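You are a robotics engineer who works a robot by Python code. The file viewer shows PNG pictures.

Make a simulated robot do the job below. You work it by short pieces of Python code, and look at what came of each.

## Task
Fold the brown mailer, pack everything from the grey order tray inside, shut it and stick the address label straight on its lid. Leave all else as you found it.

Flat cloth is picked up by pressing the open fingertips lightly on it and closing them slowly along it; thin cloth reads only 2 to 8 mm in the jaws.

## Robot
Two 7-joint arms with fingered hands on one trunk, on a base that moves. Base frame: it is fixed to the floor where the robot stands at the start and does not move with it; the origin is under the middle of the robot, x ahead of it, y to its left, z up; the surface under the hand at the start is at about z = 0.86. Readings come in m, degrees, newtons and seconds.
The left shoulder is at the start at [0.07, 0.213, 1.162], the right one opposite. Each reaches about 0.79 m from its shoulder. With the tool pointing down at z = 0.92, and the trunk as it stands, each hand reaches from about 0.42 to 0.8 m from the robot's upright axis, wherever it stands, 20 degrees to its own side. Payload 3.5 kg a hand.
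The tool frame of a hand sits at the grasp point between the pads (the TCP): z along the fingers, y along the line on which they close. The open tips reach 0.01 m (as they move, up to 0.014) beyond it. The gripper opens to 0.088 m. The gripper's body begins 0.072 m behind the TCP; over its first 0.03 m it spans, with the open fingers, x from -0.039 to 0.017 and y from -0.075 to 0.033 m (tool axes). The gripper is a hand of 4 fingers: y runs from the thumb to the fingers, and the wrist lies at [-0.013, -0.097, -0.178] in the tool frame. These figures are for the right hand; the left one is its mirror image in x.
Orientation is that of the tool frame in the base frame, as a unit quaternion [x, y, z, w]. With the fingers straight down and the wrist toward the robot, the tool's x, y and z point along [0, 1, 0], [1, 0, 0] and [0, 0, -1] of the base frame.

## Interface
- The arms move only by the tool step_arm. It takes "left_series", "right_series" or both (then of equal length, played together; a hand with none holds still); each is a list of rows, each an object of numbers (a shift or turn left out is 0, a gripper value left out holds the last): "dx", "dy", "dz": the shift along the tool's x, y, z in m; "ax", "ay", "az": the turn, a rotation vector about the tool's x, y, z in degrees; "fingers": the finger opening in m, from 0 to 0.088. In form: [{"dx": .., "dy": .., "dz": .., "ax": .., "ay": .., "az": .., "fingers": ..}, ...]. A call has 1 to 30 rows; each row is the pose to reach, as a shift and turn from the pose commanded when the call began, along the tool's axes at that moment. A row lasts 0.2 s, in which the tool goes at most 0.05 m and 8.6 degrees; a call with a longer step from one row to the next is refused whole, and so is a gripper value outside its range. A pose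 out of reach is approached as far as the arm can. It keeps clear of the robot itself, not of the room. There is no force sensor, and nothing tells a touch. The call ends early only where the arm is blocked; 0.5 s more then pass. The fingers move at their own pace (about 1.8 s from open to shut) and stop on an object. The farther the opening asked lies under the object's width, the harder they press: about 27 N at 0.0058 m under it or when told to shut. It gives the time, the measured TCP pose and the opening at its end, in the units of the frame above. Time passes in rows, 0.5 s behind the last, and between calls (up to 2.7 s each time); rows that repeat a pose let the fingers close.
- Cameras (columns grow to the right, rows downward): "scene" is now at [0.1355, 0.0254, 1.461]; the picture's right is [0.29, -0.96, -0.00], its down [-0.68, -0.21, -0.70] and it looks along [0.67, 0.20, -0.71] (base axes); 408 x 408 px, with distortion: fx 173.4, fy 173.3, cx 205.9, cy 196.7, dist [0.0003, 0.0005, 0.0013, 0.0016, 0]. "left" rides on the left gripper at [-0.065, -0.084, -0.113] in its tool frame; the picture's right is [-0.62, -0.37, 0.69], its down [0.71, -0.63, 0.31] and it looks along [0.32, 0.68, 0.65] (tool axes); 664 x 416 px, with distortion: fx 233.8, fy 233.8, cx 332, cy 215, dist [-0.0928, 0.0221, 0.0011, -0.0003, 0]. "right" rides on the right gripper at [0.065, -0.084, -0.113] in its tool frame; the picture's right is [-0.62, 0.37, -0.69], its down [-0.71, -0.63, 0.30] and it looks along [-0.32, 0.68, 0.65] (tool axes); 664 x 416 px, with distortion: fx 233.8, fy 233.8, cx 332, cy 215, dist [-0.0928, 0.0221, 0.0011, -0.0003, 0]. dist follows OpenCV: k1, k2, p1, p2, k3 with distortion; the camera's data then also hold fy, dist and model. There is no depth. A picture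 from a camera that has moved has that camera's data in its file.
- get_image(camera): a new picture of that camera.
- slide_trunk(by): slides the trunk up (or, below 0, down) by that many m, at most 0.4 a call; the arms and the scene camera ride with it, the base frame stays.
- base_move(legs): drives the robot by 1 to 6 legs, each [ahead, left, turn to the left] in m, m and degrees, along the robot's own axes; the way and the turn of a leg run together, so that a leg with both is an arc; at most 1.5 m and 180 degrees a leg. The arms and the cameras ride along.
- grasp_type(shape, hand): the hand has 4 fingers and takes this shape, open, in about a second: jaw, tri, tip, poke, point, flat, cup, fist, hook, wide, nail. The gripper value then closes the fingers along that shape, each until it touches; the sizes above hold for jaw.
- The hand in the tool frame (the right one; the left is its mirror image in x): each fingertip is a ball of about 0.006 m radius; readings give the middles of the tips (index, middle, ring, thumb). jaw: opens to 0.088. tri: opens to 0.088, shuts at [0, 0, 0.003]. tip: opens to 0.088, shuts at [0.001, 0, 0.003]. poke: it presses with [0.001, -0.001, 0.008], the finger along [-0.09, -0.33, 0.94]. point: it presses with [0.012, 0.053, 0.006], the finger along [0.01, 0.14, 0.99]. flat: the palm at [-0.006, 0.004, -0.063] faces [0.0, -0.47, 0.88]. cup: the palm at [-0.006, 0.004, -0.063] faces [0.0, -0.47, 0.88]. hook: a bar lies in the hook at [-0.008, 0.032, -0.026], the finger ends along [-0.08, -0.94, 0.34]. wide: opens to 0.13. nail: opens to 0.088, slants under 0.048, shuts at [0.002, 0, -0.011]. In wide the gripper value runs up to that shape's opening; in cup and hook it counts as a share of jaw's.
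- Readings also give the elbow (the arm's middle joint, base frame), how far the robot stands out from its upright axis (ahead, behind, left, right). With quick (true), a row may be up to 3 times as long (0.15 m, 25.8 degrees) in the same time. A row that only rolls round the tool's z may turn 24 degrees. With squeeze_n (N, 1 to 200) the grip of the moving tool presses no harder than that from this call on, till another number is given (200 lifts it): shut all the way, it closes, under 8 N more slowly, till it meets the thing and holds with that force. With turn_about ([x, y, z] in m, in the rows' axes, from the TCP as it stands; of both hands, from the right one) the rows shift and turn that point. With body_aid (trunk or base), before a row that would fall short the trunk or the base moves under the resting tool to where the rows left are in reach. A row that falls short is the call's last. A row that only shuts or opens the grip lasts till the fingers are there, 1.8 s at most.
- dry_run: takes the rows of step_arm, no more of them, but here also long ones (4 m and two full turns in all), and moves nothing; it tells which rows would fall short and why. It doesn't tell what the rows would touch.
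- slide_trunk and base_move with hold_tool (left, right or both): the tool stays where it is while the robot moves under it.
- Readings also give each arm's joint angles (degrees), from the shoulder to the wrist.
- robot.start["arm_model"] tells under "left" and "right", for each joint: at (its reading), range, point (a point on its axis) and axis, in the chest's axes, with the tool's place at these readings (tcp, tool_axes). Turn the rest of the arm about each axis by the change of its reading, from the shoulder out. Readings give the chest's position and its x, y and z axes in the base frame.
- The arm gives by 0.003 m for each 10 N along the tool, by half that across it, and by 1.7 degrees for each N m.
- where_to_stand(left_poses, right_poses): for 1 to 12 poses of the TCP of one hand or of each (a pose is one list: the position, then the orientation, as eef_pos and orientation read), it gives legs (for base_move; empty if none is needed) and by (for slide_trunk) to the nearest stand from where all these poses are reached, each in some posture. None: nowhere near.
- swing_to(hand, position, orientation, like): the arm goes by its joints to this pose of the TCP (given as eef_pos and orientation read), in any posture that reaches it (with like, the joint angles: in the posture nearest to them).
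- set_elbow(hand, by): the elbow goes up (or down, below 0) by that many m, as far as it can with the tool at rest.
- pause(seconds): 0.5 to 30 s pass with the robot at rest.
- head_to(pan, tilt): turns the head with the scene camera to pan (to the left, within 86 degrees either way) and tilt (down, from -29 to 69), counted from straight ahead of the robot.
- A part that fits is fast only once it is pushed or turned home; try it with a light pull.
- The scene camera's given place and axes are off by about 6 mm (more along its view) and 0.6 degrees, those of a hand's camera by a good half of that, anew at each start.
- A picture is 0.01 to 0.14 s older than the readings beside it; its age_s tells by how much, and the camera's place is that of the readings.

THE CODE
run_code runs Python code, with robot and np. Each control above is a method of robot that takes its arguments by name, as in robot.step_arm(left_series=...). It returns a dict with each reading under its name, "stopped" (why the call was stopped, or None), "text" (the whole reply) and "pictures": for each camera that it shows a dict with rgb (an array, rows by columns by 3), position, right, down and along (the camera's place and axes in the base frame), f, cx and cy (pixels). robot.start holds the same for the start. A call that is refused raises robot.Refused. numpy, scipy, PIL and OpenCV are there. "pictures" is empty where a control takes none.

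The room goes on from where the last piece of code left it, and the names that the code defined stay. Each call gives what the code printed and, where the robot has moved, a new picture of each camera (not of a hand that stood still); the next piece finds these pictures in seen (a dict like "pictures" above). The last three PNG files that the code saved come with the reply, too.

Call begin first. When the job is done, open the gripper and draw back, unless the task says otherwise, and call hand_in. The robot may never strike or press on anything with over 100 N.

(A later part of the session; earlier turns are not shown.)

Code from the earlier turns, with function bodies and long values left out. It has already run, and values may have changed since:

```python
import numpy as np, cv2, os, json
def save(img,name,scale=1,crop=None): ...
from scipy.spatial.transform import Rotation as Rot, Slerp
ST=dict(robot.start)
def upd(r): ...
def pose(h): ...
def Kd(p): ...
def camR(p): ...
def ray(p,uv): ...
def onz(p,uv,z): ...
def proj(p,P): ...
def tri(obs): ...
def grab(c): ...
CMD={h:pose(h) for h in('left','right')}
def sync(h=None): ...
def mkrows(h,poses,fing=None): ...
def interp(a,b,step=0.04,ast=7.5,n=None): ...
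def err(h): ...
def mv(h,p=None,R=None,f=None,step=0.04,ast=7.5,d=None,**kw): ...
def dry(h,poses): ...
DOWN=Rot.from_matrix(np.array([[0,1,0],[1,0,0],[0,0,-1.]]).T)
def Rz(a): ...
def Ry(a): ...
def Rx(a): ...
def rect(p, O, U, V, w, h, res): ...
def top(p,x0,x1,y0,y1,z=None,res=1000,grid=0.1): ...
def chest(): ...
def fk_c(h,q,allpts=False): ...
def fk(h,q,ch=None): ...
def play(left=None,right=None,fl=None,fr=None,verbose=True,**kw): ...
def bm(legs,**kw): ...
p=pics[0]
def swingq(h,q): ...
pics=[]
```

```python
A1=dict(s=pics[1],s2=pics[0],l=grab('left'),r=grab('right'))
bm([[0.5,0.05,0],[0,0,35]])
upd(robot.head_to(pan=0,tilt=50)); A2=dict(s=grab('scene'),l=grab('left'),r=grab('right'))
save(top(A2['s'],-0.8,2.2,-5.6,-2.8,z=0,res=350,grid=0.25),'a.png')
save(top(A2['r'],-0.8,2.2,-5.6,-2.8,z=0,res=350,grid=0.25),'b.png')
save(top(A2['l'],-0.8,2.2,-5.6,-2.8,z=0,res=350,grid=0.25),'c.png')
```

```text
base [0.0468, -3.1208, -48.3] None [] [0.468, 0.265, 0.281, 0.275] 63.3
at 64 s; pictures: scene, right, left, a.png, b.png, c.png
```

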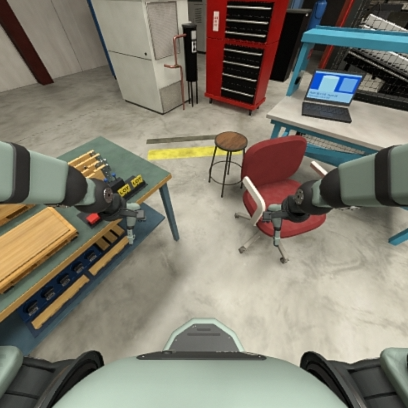

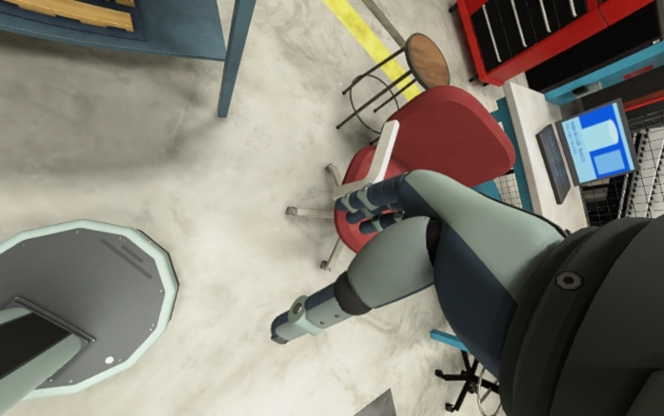

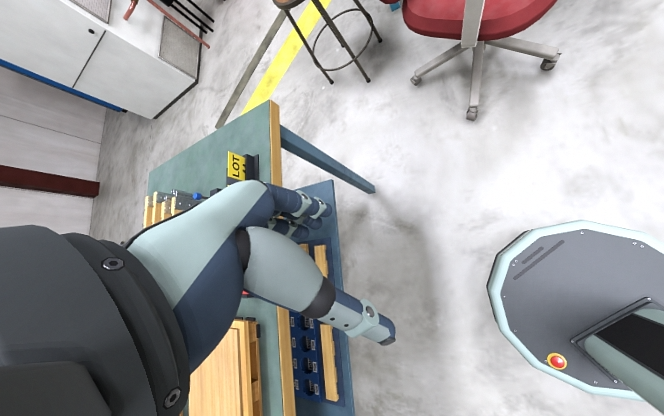

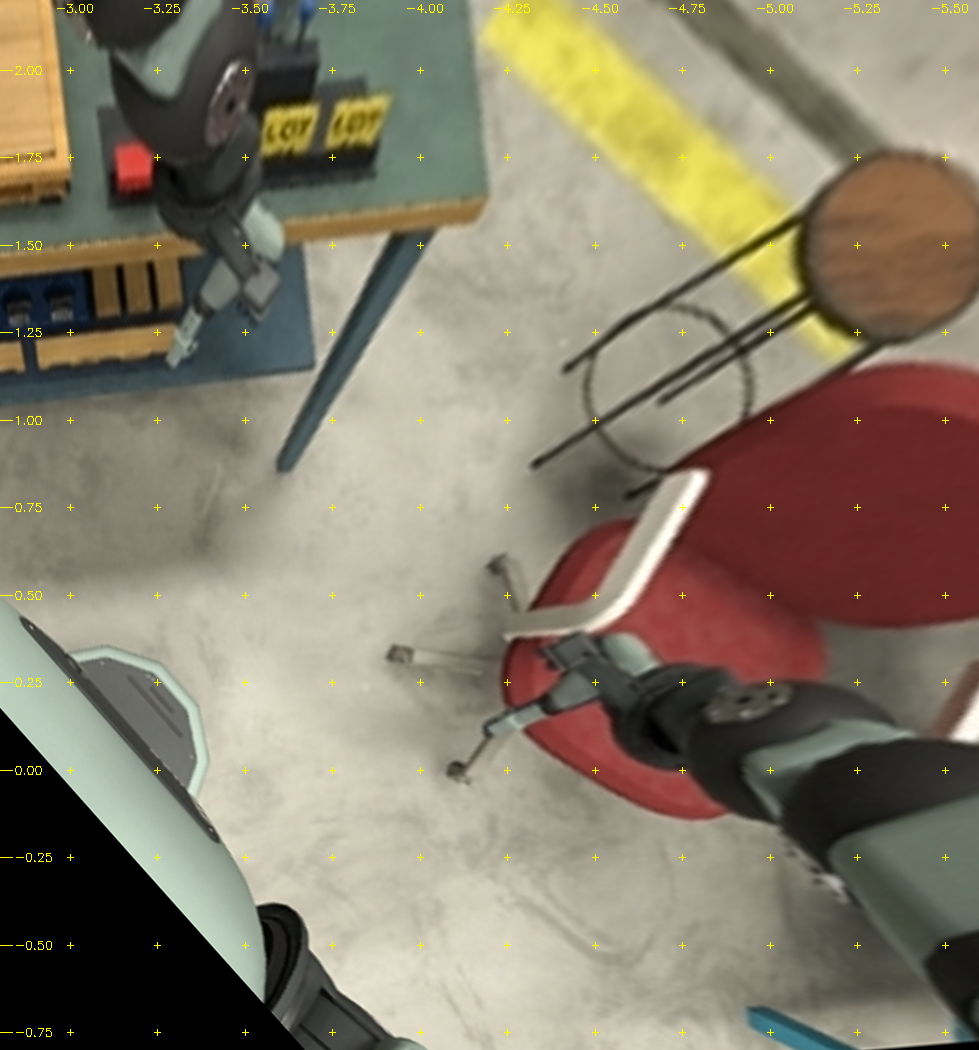

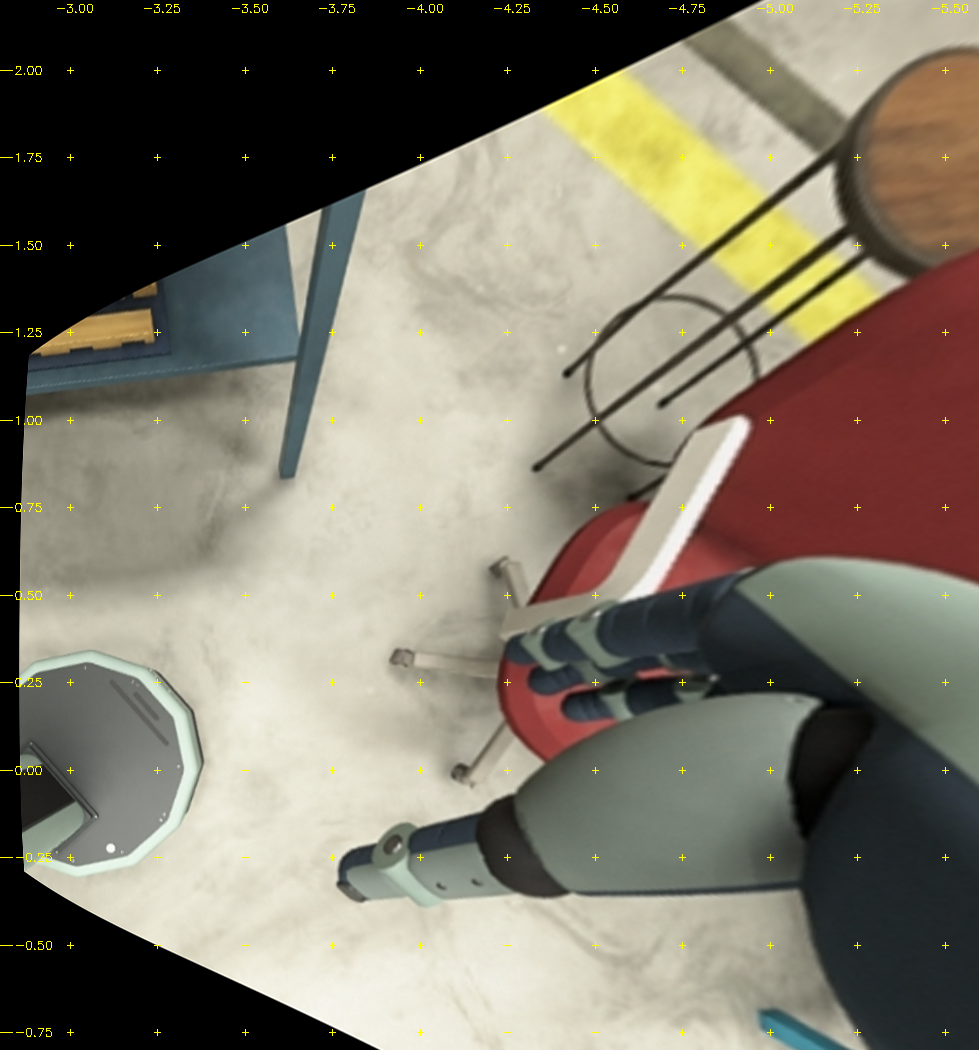

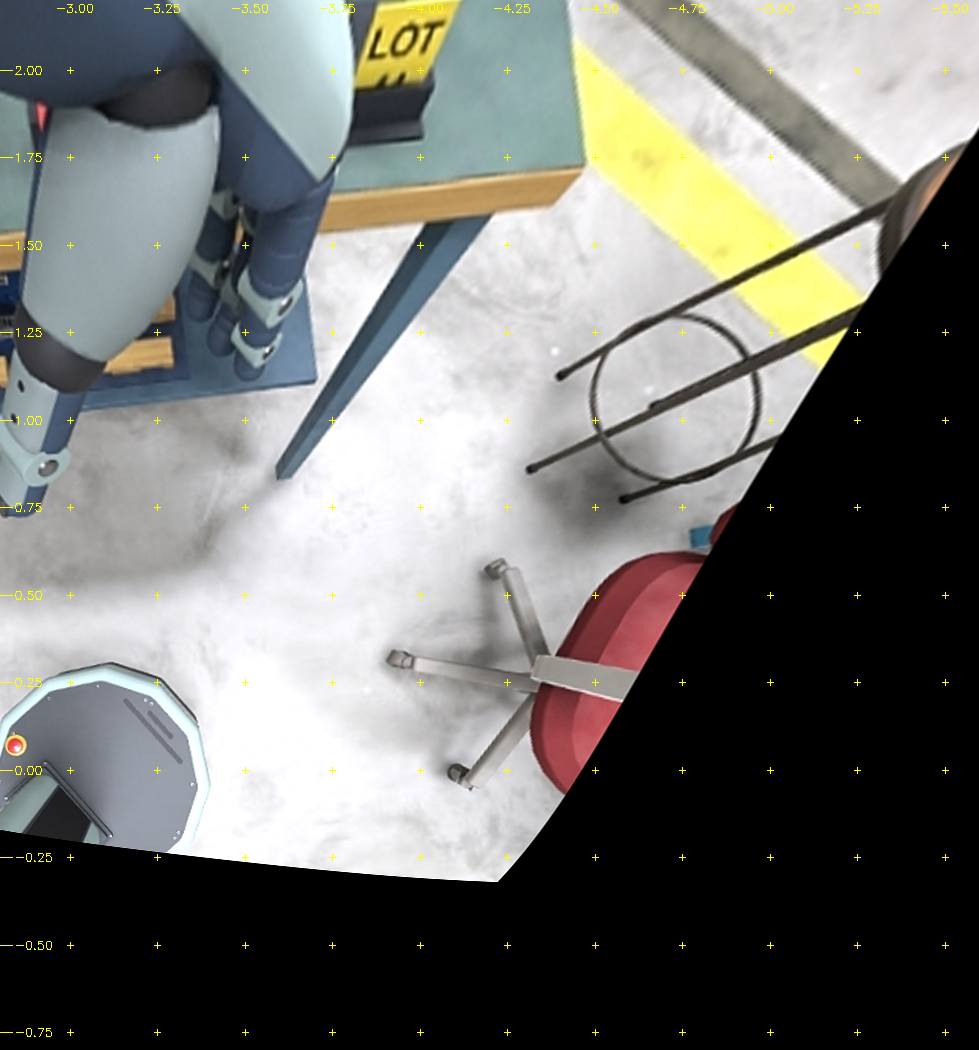

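```python
def goto(x,y,th=None,**kw):
    X,Y,H=ST['robot x, y, heading']
    d=Rz(-H).apply([x-X,y-Y,0]); legs=[]
    n=int(np.ceil(np.linalg.norm(d)/1.45))
    if np.linalg.norm(d)>0.002: legs+= [[float(d[0]/n),float(d[1]/n),0]]*n
    if th is not None:
        t=(th-H+180)%360-180
        if abs(t)>0.3: legs.append([0,0,float(t)])
    if legs: return bm(legs,**kw)
goto(0.40,-3.46,-58.9)
A3=dict(s=grab('scene'),l=grab('left'),r=grab('right'))
save(np.hstack([top(A3[k],0.1,1.1,-4.3,-3.3,z=0,res=800,grid=0.1) for k in 'lr']),'a.png')
X,Y,H=ST['robot x, y, heading']
save(np.hstack([top(A3[k],X-0.35,X+0.35,Y-0.35,Y+0.35,z=0.2,res=1000,grid=0.1) for k in 'lr']),'b.png')
```

```text
base [0.403, -3.4633, -58.4] None [] [0.468, 0.265, 0.278, 0.278] 69.2
at 69 s; pictures: scene, right, left, a.png, b.png
```

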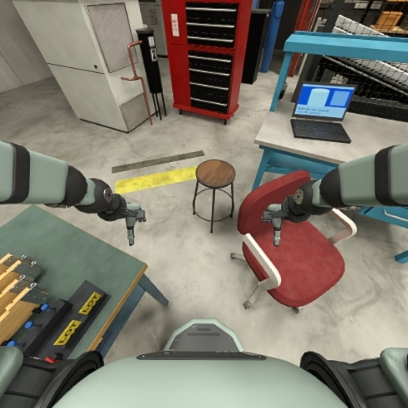

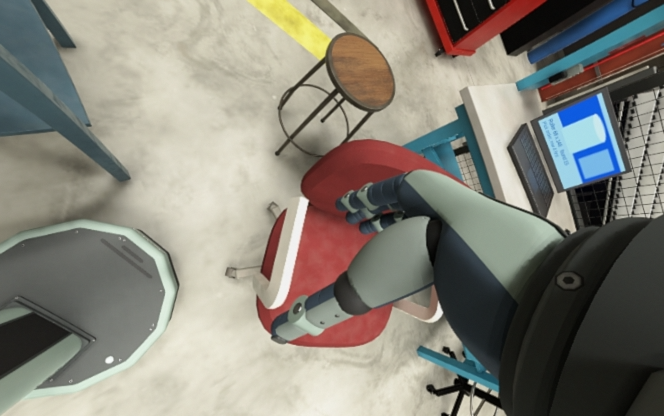

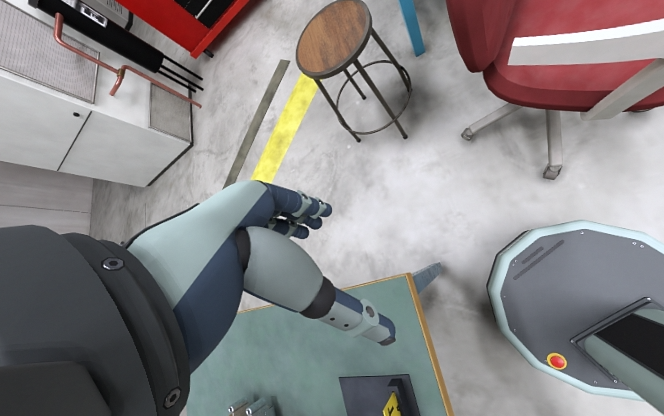

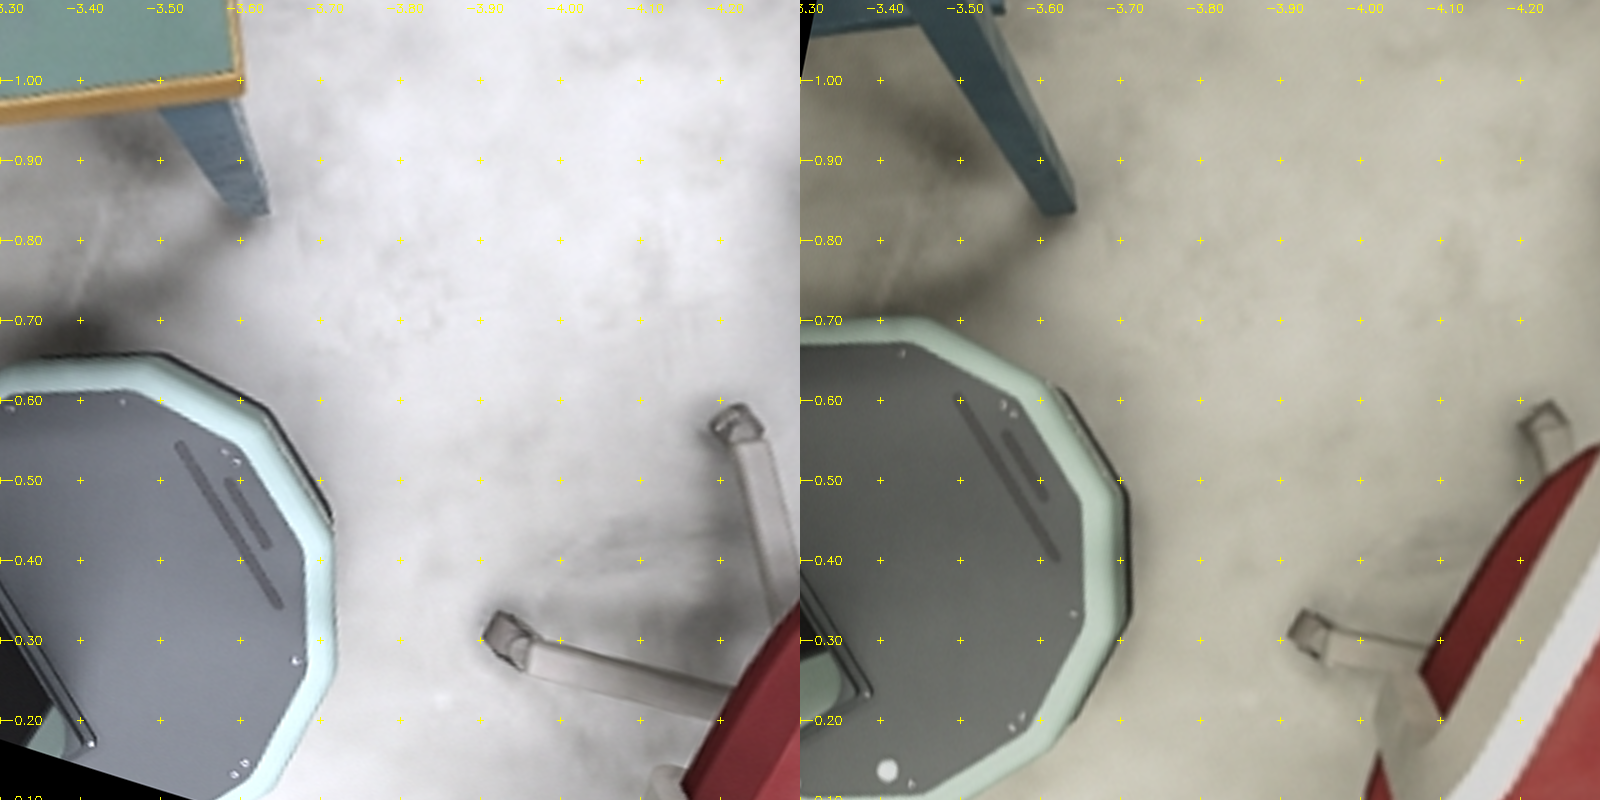

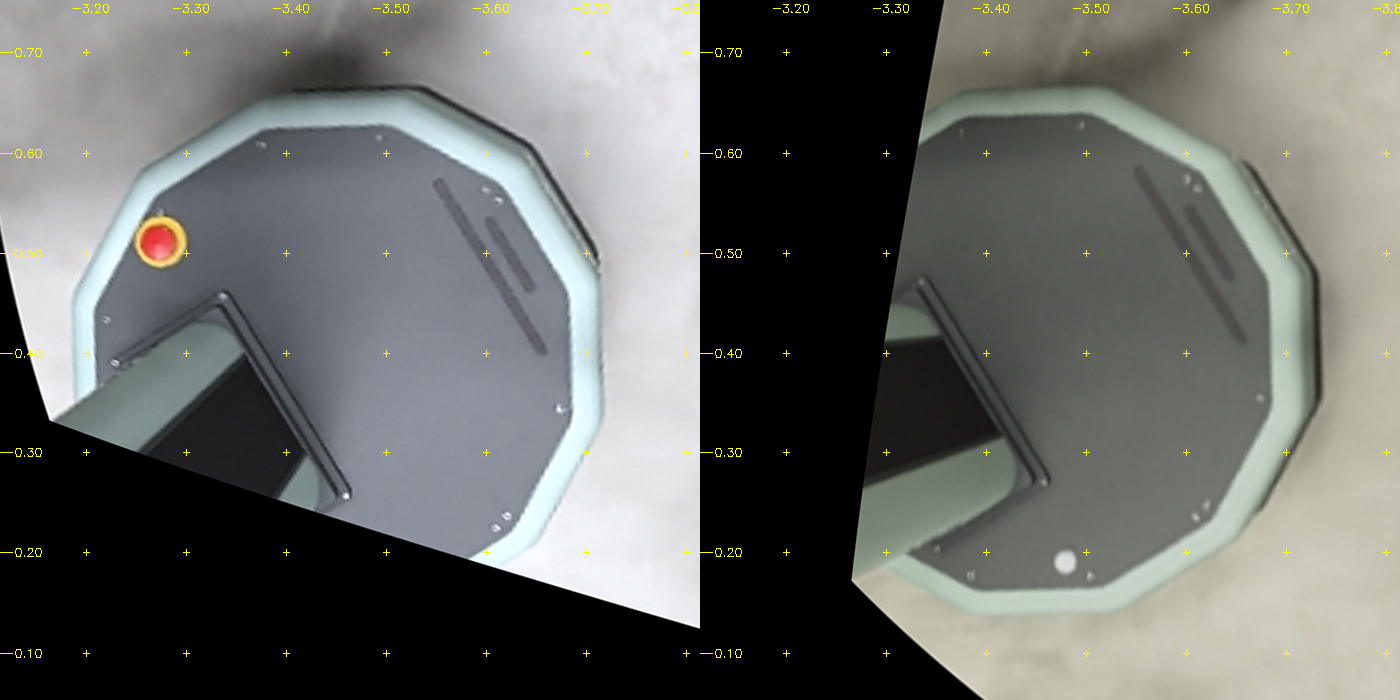

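```python
OBS=np.array([[0.835,-3.64],[0.832,-3.60],[0.875,-3.635],[0.335,-3.925],[0.305,-3.905],[0.595,-4.22],[0.57,-4.185],[0.86,-4.31],[1.13,-4.40]])
def clear(x,y,H):
    n=np.array([[np.cos(a),np.sin(a)] for a in np.radians(H+30*np.arange(12))])
    return np.round(((OBS-[x,y])@n.T).max(1)-0.265,3)
way=[(0.485,-3.609),(0.535,-3.696),(0.585,-3.783),(0.625,-3.850),(0.69,-3.905),(0.77,-3.95),(0.9,-3.97),(1.15,-3.97)]
for w in way: print(w,clear(*w,-60))
for w in way[:3]:
    t0=ST['clock']; r=goto(*w,-60.2); print(round(ST['clock']-t0,1),clear(*ST['robot x, y, heading']))
    if r['stopped']: break
```

```text
(0.485, -3.609) [0.085 0.082 0.125 0.084 0.081 0.346 0.311 0.53  0.743]
(0.535, -3.696) [0.035 0.04  0.075 0.033 0.039 0.259 0.224 0.429 0.642]
(0.585, -3.783) [0.023 0.04  0.06  0.023 0.038 0.172 0.137 0.329 0.542]
(0.625, -3.85) [0.022 0.055 0.059 0.025 0.055 0.105 0.07  0.251 0.464]
(0.69, -3.905) [0.037 0.07  0.061 0.09  0.12  0.055 0.037 0.171 0.384]
(0.77, -3.95) [0.045 0.085 0.06  0.17  0.2   0.056 0.039 0.095 0.305]
(0.9, -3.97) [0.065 0.105 0.07  0.3   0.33  0.124 0.128 0.075 0.222]
(1.15, -3.97) [0.178 0.214 0.163 0.55  0.58  0.341 0.345 0.174 0.165]
base [0.4859, -3.608, -60.3] None [] [0.468, 0.265, 0.278, 0.277] 71.8
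2.6 [0.084 0.081 0.124 0.085 0.083 0.346 0.312 0.53  0.742]
base [0.5359, -3.6953, -60.6] None [] [0.468, 0.265, 0.279, 0.277] 73.7
1.9 [0.034 0.04  0.073 0.035 0.039 0.259 0.224 0.43  0.641]
base [0.5864, -3.7858, -60.2] None [] [0.466, 0.265, 0.279, 0.277] 75.8
2.1 [0.023 0.04  0.06  0.022 0.038 0.169 0.134 0.326 0.538]
at 76 s; pictures: scene, right, left
```

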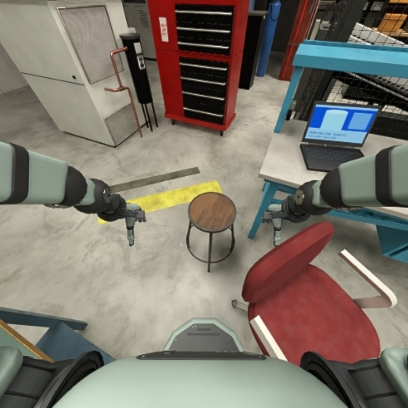

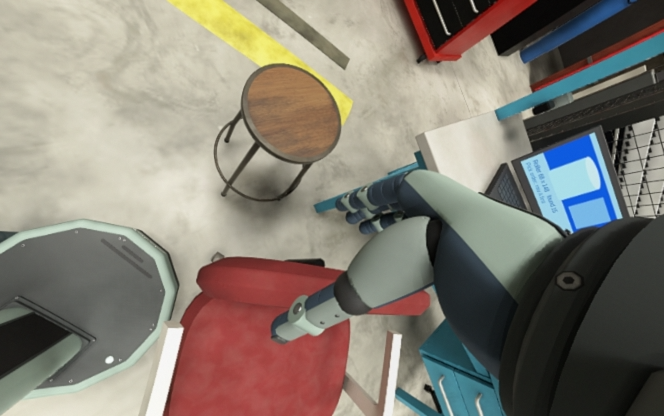

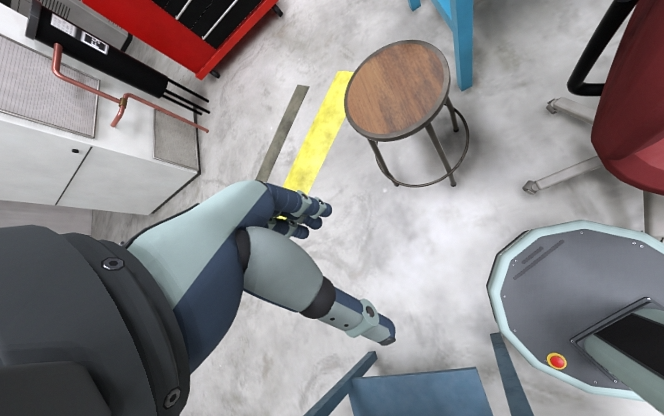

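```python
print('bench corner',tri([(A3['l'],(410,273)),(A3['s'],(147,265))]))
for w in [(0.625,-3.850,-60),(0.69,-3.905,-60),(0.77,-3.955,-30),(0.9,-3.985,0),(1.2,-3.98,6)]:
    t0=ST['clock']; r=goto(*w); print(round(ST['clock']-t0,1),clear(*ST['robot x, y, heading']))
    if r['stopped']: break
upd(robot.head_to(pan=20,tilt=35))
```

```text
bench corner (array([ 0.7955, -3.6599,  0.8527]), [0.006, 0.006])
base [0.6224, -3.8514, -60.0] None [] [0.469, 0.265, 0.279, 0.277] 77.5
1.7 [0.025 0.058 0.062 0.022 0.052 0.104 0.069 0.251 0.464]
base [0.6912, -3.9031, -59.8] None [] [0.469, 0.265, 0.28, 0.276] 79.3
1.8 [0.035 0.068 0.059 0.091 0.121 0.058 0.04  0.172 0.385]
base [0.7704, -3.9542, -29.8] None [] [0.467, 0.265, 0.279, 0.277] 82.5
3.2 [0.049 0.089 0.064 0.17  0.2   0.053 0.035 0.091 0.301]
base [0.8961, -3.9876, 0.8] None [] [0.468, 0.265, 0.278, 0.278] 85.7
3.2 [0.083 0.123 0.088 0.295 0.325 0.113 0.116 0.057 0.209]
base [1.2042, -3.9792, 6.4] None [] [0.468, 0.265, 0.28, 0.276] 89.2
3.5 [0.227 0.261 0.207 0.593 0.62  0.368 0.388 0.208 0.15 ]
at 90 s; pictures: scene, right, left
```

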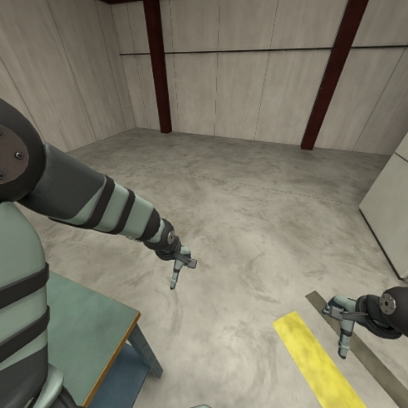

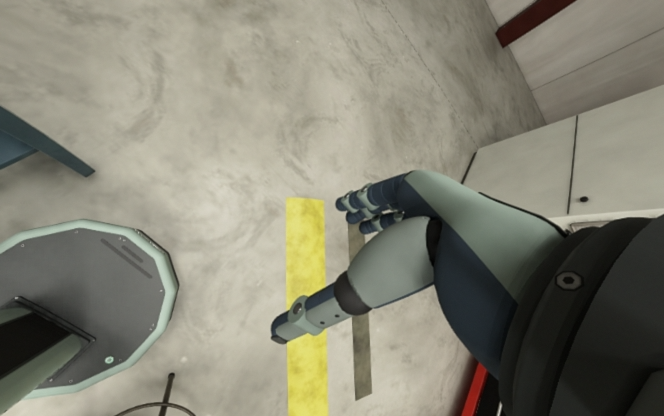

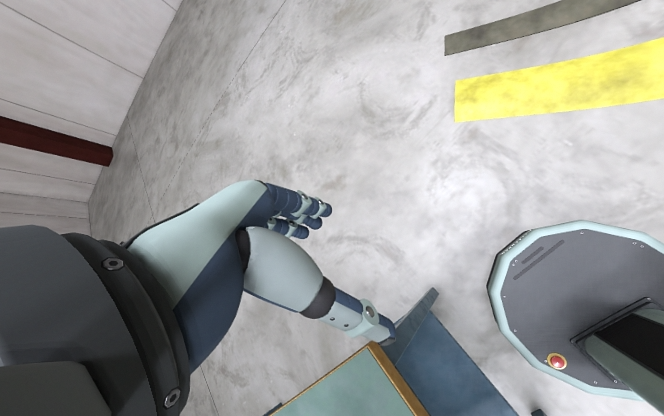

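```python
goto(2.35,-3.85,96.4)
goto(2.1,-1.5)
upd(robot.head_to(pan=20,tilt=35)); p=grab('scene'); save(p['rgb'],'a.png',2)
goto(1.95,-0.05,186.4)
upd(robot.head_to(pan=0,tilt=45))
```

```text
base [2.3406, -3.8563, 94.0] None [] [0.468, 0.265, 0.28, 0.276] 101.1
base [2.1534, -1.4925, 92.9] None [] [0.467, 0.265, 0.279, 0.277] 115.6
base [1.9561, -0.0446, -175.7] None [] [0.468, 0.265, 0.28, 0.276] 129.6
at 131 s; pictures: scene, right, left, a.png
```

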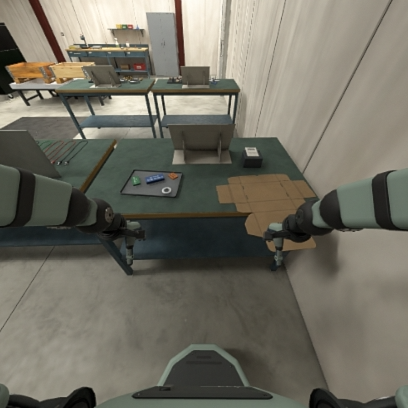

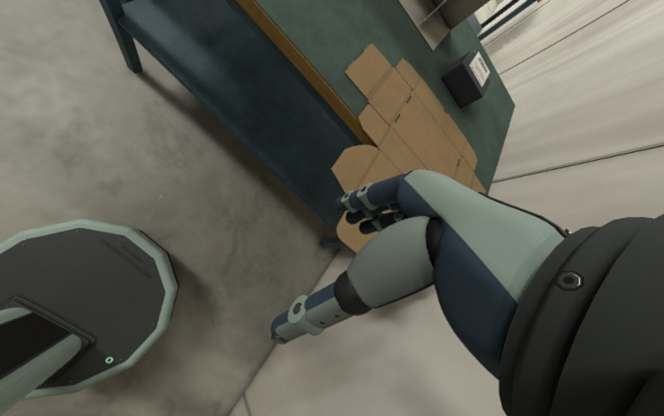

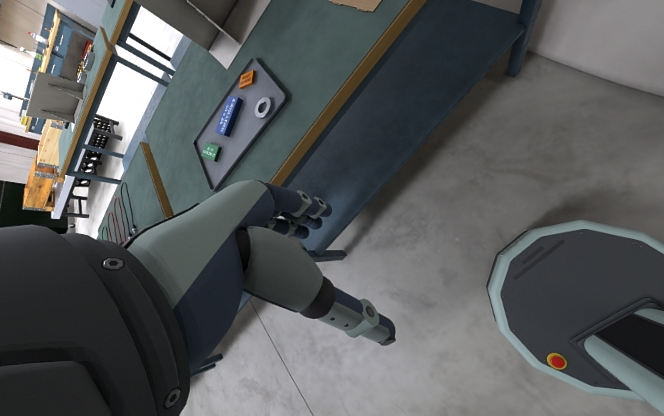

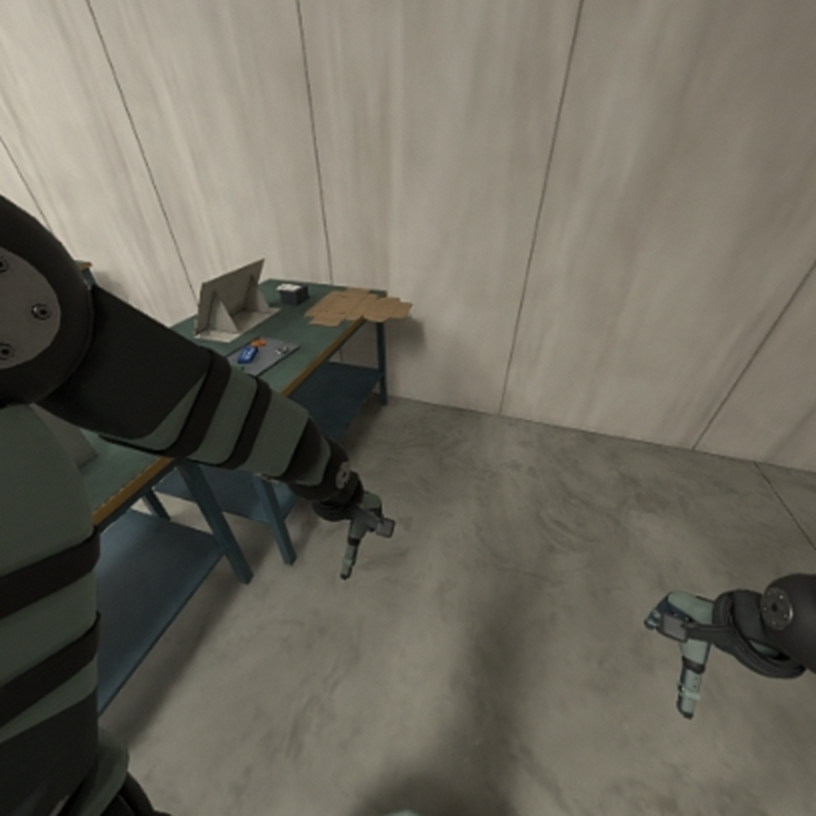

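```python
OW=np.array([1.22,0.0,0.0]); YW=186.4; RW=Rz(YW)
def b2w(P): return RW.inv().apply(np.array(P,float)-OW)
def w2b(P): return RW.apply(np.array(P,float))+OW
def cvp(p):
    q=dict(p); q['position']=b2w(p['position'])
    for k in('right','down','along'): q[k]=RW.inv().apply(p[k])
    return q
RAW={}
def upd(r):
    for k,v in r.items():
        if k=='pictures': continue
        RAW[k]=v
        if k.endswith('_eef_pos') or k.endswith('_elbow') or k=='chest position': v=b2w(v)
        elif k.endswith('_orientation'): v=(RW.inv()*Rot.from_quat(v)).as_quat()
        elif k=='chest axes': v=RW.inv().apply(np.array(v,float))
        elif k=='robot x, y, heading':
            p=b2w([v[0],v[1],0]); v=[round(p[0],4),round(p[1],4),round((v[2]-YW+180)%360-180,2)]
        ST[k]=v
    return r
def grab(c):
    r=robot.get_image(camera=c); upd(r); p=cvp(r['pictures'][c]); p['cam']=c
    p['poses']={h:pose(h) for h in('left','right')}; p['tips']={h:np.array(ST[h+'_fingertips']) for h in('left','right')}
    p['head']=ST['head pan, tilt']
    return p
def swing(h,P,R,like=None):
    kw={} if like is None else dict(like=[float(x) for x in like])
    r=upd(robot.swing_to(hand=h,position=w2b(P).tolist(),orientation=(RW*R).as_quat().tolist(),**kw)); sync(h)
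    print(h,r['stopped'],pose(h)[0],ST[h+'_joint angles'],ST['stands out']); return r
def swingq(h,q):
    P,M,_=fk(h,q); return swing(h,P,Rot.from_matrix(M),q)
upd(robot.pause(seconds=0.5)); sync()
print(ST['robot x, y, heading'],pose('left')[0],pose('right')[0],ST['chest position'],ST['trunk travel left (down, up)'])
goto(-0.60,0.0,0)
B1={c:grab(c) for c in('scene','left','right')}
save(top(B1['scene'],-0.35,0.9,-0.7,0.9,res=800),'a.png')
save(top(B1['right'],-0.35,0.7,-0.7,0.3,res=1100),'b.png')
save(top(B1['left'],-0.35,0.7,-0.3,0.7,res=1100),'c.png')
```

```text
[np.float64(-0.7266), np.float64(0.1263), -2.1] [-0.3249  0.3099  1.095 ] [-0.3377 -0.0858  1.0943] [-0.7236  0.1243  1.2719] [-0.835, 0.005]
base [np.float64(-0.5984), np.float64(-0.0007), 0.6] None [] [0.468, 0.265, 0.279, 0.276] 133.8
at 134 s; pictures: scene, right, left, a.png, b.png, c.png
```

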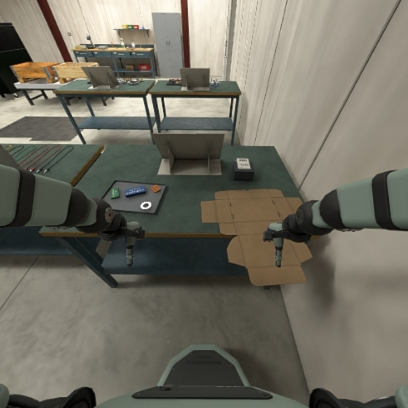

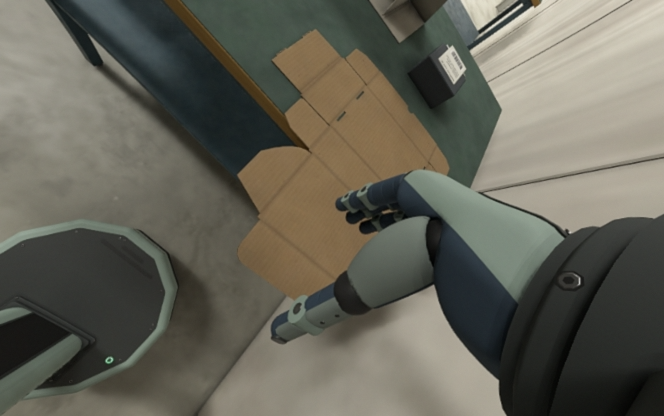

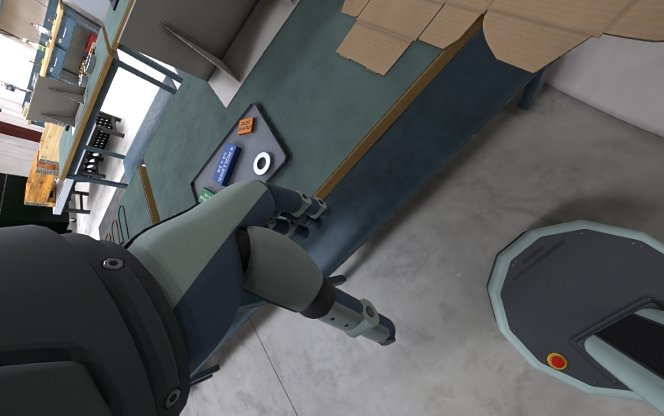

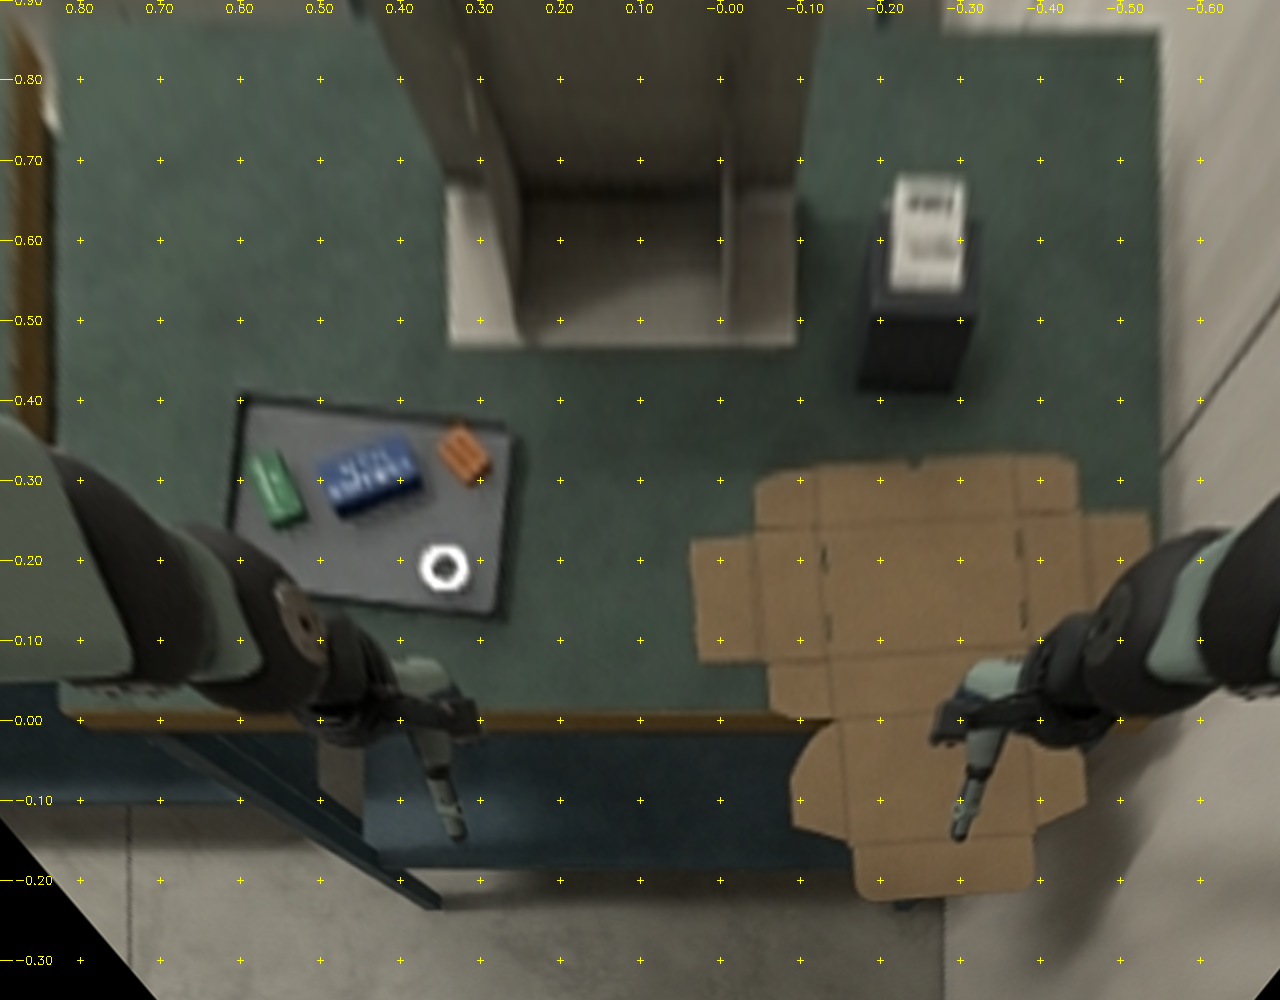

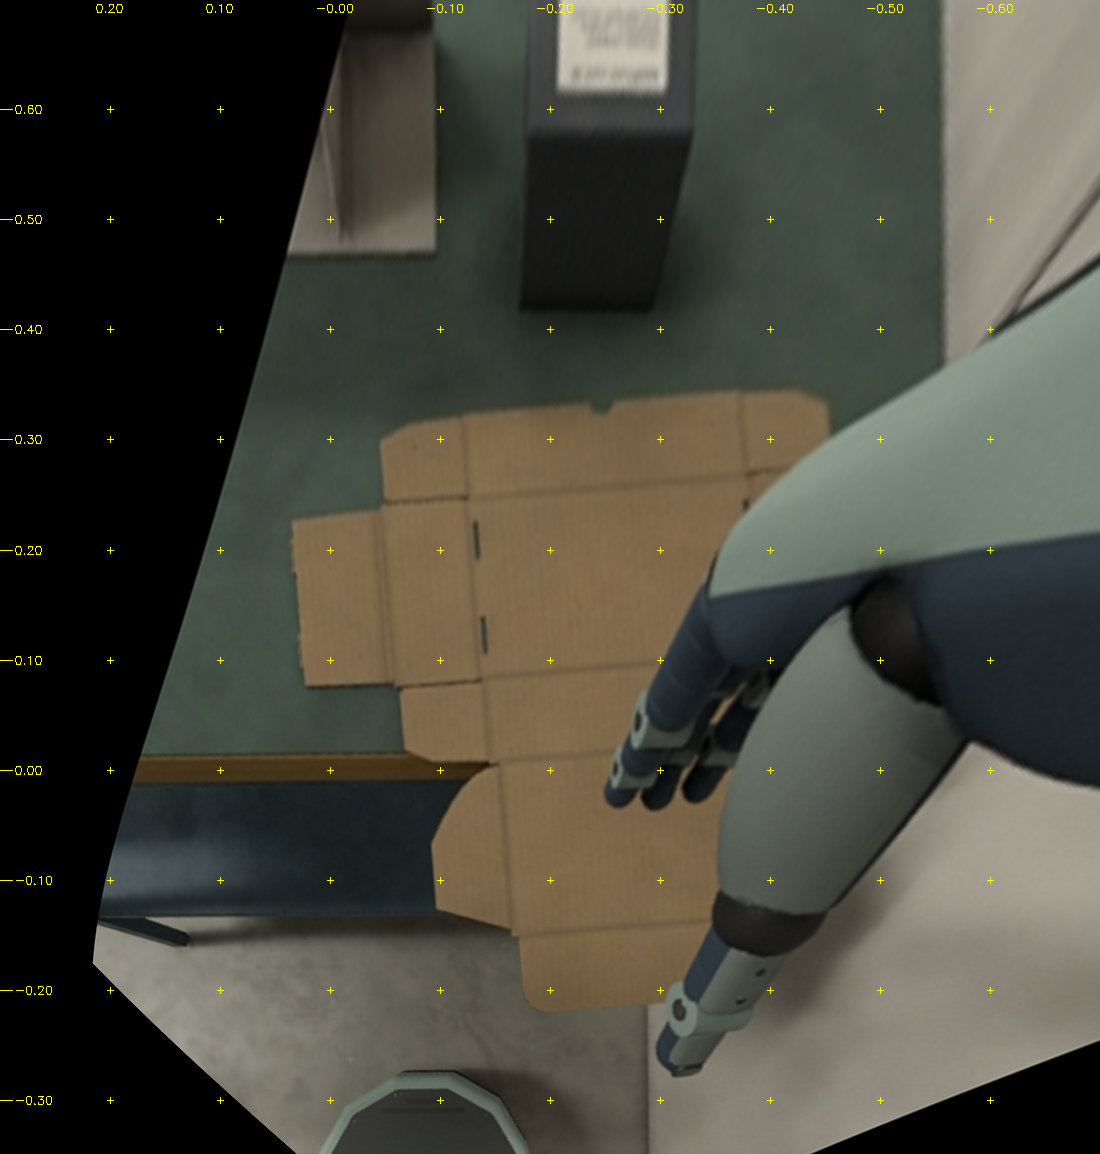

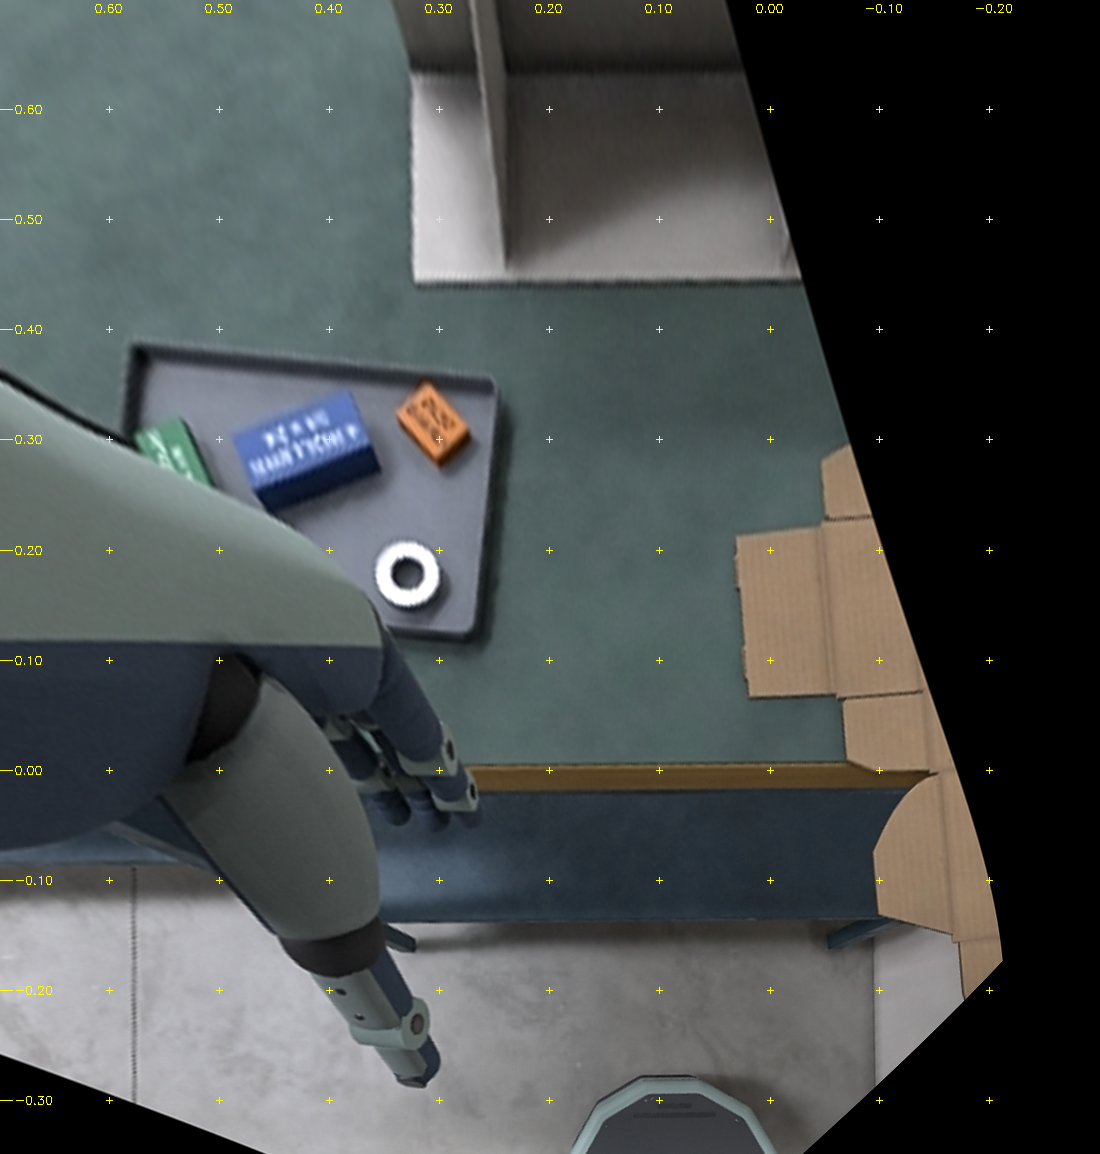

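```python
from scipy.optimize import least_squares
def play(left=None,right=None,fl=None,fr=None,verbose=True,settle=1,**kw):
    S={'left':left,'right':right}; F={'left':fl,'right':fr}
    n=max(len(x) for x in S.values() if x)+settle
    for h in S:
        if S[h]:
            S[h]=list(S[h])+[S[h][-1]]*(n-len(S[h]))
            f=F[h]
            if f is not None:
                f=list(f) if hasattr(f,'__len__') else [f]*n
                F[h]=f+[f[-1]]*(n-len(f))
    ok=True
    for i in range(0,n,30):
        a={h+'_series':mkrows(h,S[h][i:i+30],None if F[h] is None else F[h][i:i+30]) for h in S if S[h]}
        r=upd(robot.step_arm(**a,**kw))
        for h in S:
            if S[h]:
                q=S[h][min(i+29,n-1)]; CMD[h]=(np.array(q[0],float),q[1])
        extra=[l for l in r['text'].split('\n') if l.split(':')[0] not in robot.start and 'joints allow' not in l]
        if extra: print('MSG',extra)
        if r['stopped'] or any('short' in l for l in extra) or any(S[h] and np.linalg.norm(err(h)[0])>0.025 for h in S):
            print('STOPPED:',r['stopped']); ok=False
            for h in S:
                if S[h]: print(h,'err',err(h)); sync(h)
            break
    if verbose:
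        for h in S:
            if S[h]: e=err(h); print(h,'at',pose(h)[0],'err',e[0],round(e[1],1),'w',ST[h+'_gripper_width'],'q',np.round(ST[h+'_joint angles']).astype(int),'t',ST['clock'])
    r['ok']=ok
    return r
def mv2(l=None,r=None,fl=None,fr=None,step=0.04,ast=7.5,**kw):
    T={'left':l,'right':r}; n=1
    for h in T:
        if T[h] is not None:
            T[h]=(CMD[h][0] if T[h][0] is None else np.array(T[h][0],float), CMD[h][1] if T[h][1] is None else T[h][1])
            n=max(n,len(interp(CMD[h],T[h],step,ast)))
    return play(fl=fl,fr=fr,**{h:interp(CMD[h],T[h],n=n) for h in T if T[h] is not None},**kw)
goto(-0.45,0.10,0)
upd(robot.slide_trunk(by=-0.06)); sync()
CAL=[]
def snapall(L=CAL):
    for c in('scene','left','right'): L.append(grab(c))
seq=[(([0.10,0.30,1.05],DOWN),([0.08,-0.22,1.05],DOWN)),
     (([0.15,0.22,1.00],Rz(25)*DOWN),([0.14,-0.28,0.98],Rz(-25)*DOWN)),
     (([0.20,0.18,1.04],Rz(-35)*DOWN),([0.15,-0.08,1.03],Rz(35)*DOWN)),
     (([0.18,0.42,0.98],Rz(-20)*Ry(15)*DOWN),([0.15,-0.15,1.0],Rz(20)*Ry(15)*DOWN)),
     (([0.22,0.38,1.02],Rz(-70)*DOWN),([0.2,-0.1,1.0],Rz(70)*DOWN)),
     (([0.10,0.16,0.96],DOWN),([0.10,-0.16,0.96],DOWN))]
for l,r in seq:
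    res=mv2(l,r,settle=3); print(ST['stands out']); snapall()
    if not res['ok']: break
```

```text
base [np.float64(-0.4474), np.float64(0.097), -0.3] None [] [0.47, 0.265, 0.28, 0.276] 135.9
left at [0.1001 0.2999 1.0493] err [ 0.0001 -0.0001 -0.0007] 0.2 w 0.0875 q [148   2   1 112   2   0  -1] t 139.6
right at [ 0.0812 -0.2185  1.0502] err [0.0012 0.0015 0.0002] 0.2 w 0.0877 q [151  16 -12 112  -5  -2 -19] t 139.6
[0.612, 0.265, 0.269, 0.376]
left at [0.1513 0.2193 0.9978] err [ 0.0013 -0.0007 -0.0022] 0.3 w 0.0875 q [132 -14  14  91  26 -10  33] t 142.0
right at [ 0.1406 -0.2796  0.9797] err [ 0.0006  0.0004 -0.0003] 0.2 w 0.0877 q [131  15  -8  93   8   0   4] t 142.0
[0.656, 0.265, 0.276, 0.427]
left at [0.2036 0.1789 1.0372] err [ 0.0036 -0.0011 -0.0028] 0.3 w 0.0875 q [127  -2   6  73 -15 -21 -21] t 145.2
right at [ 0.1498 -0.0776  1.0301] err [-0.0002  0.0024  0.0001] 0.1 w 0.0877 q [135   8  -1  90 -20 -14 -33] t 145.2
[0.715, 0.265, 0.267, 0.313]
left at [0.183  0.421  0.9788] err [ 0.003   0.001  -0.0012] 0.3 w 0.0875 q [118  16  -7  61 -15 -37 -26] t 148.3
right at [ 0.1507 -0.1475  0.9993] err [ 0.0007  0.0025 -0.0007] 0.1 w 0.0877 q [128   7  -4  80 -11 -28 -22] t 148.3
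[0.702, 0.265, 0.401, 0.319]
MSG ['left hand out of reach, approached as far as the arm can: row 7 (row 7: the arm is stretched; short by 0.005 m and 3.0 degrees)']
STOPPED: None
left err (array([ 0.0005,  0.0008, -0.004 ]), np.float64(3.4231627288562905))
right err (array([ 0.0021,  0.0028, -0.001 ]), np.float64(0.21429257307796623))
left at [0.2205 0.3808 1.016 ] err [0. 0. 0.] 0.0 w 0.0878 q [ 93  20  34  11  -5 -79 -81] t 151.2
right at [ 0.2021 -0.0972  0.999 ] err [0. 0. 0.] 0.0 w 0.0877 q [104  17  11  40 -39 -54 -51] t 151.2
[0.72, 0.265, 0.436, 0.382]
at 151 s; pictures: scene, right, left
```

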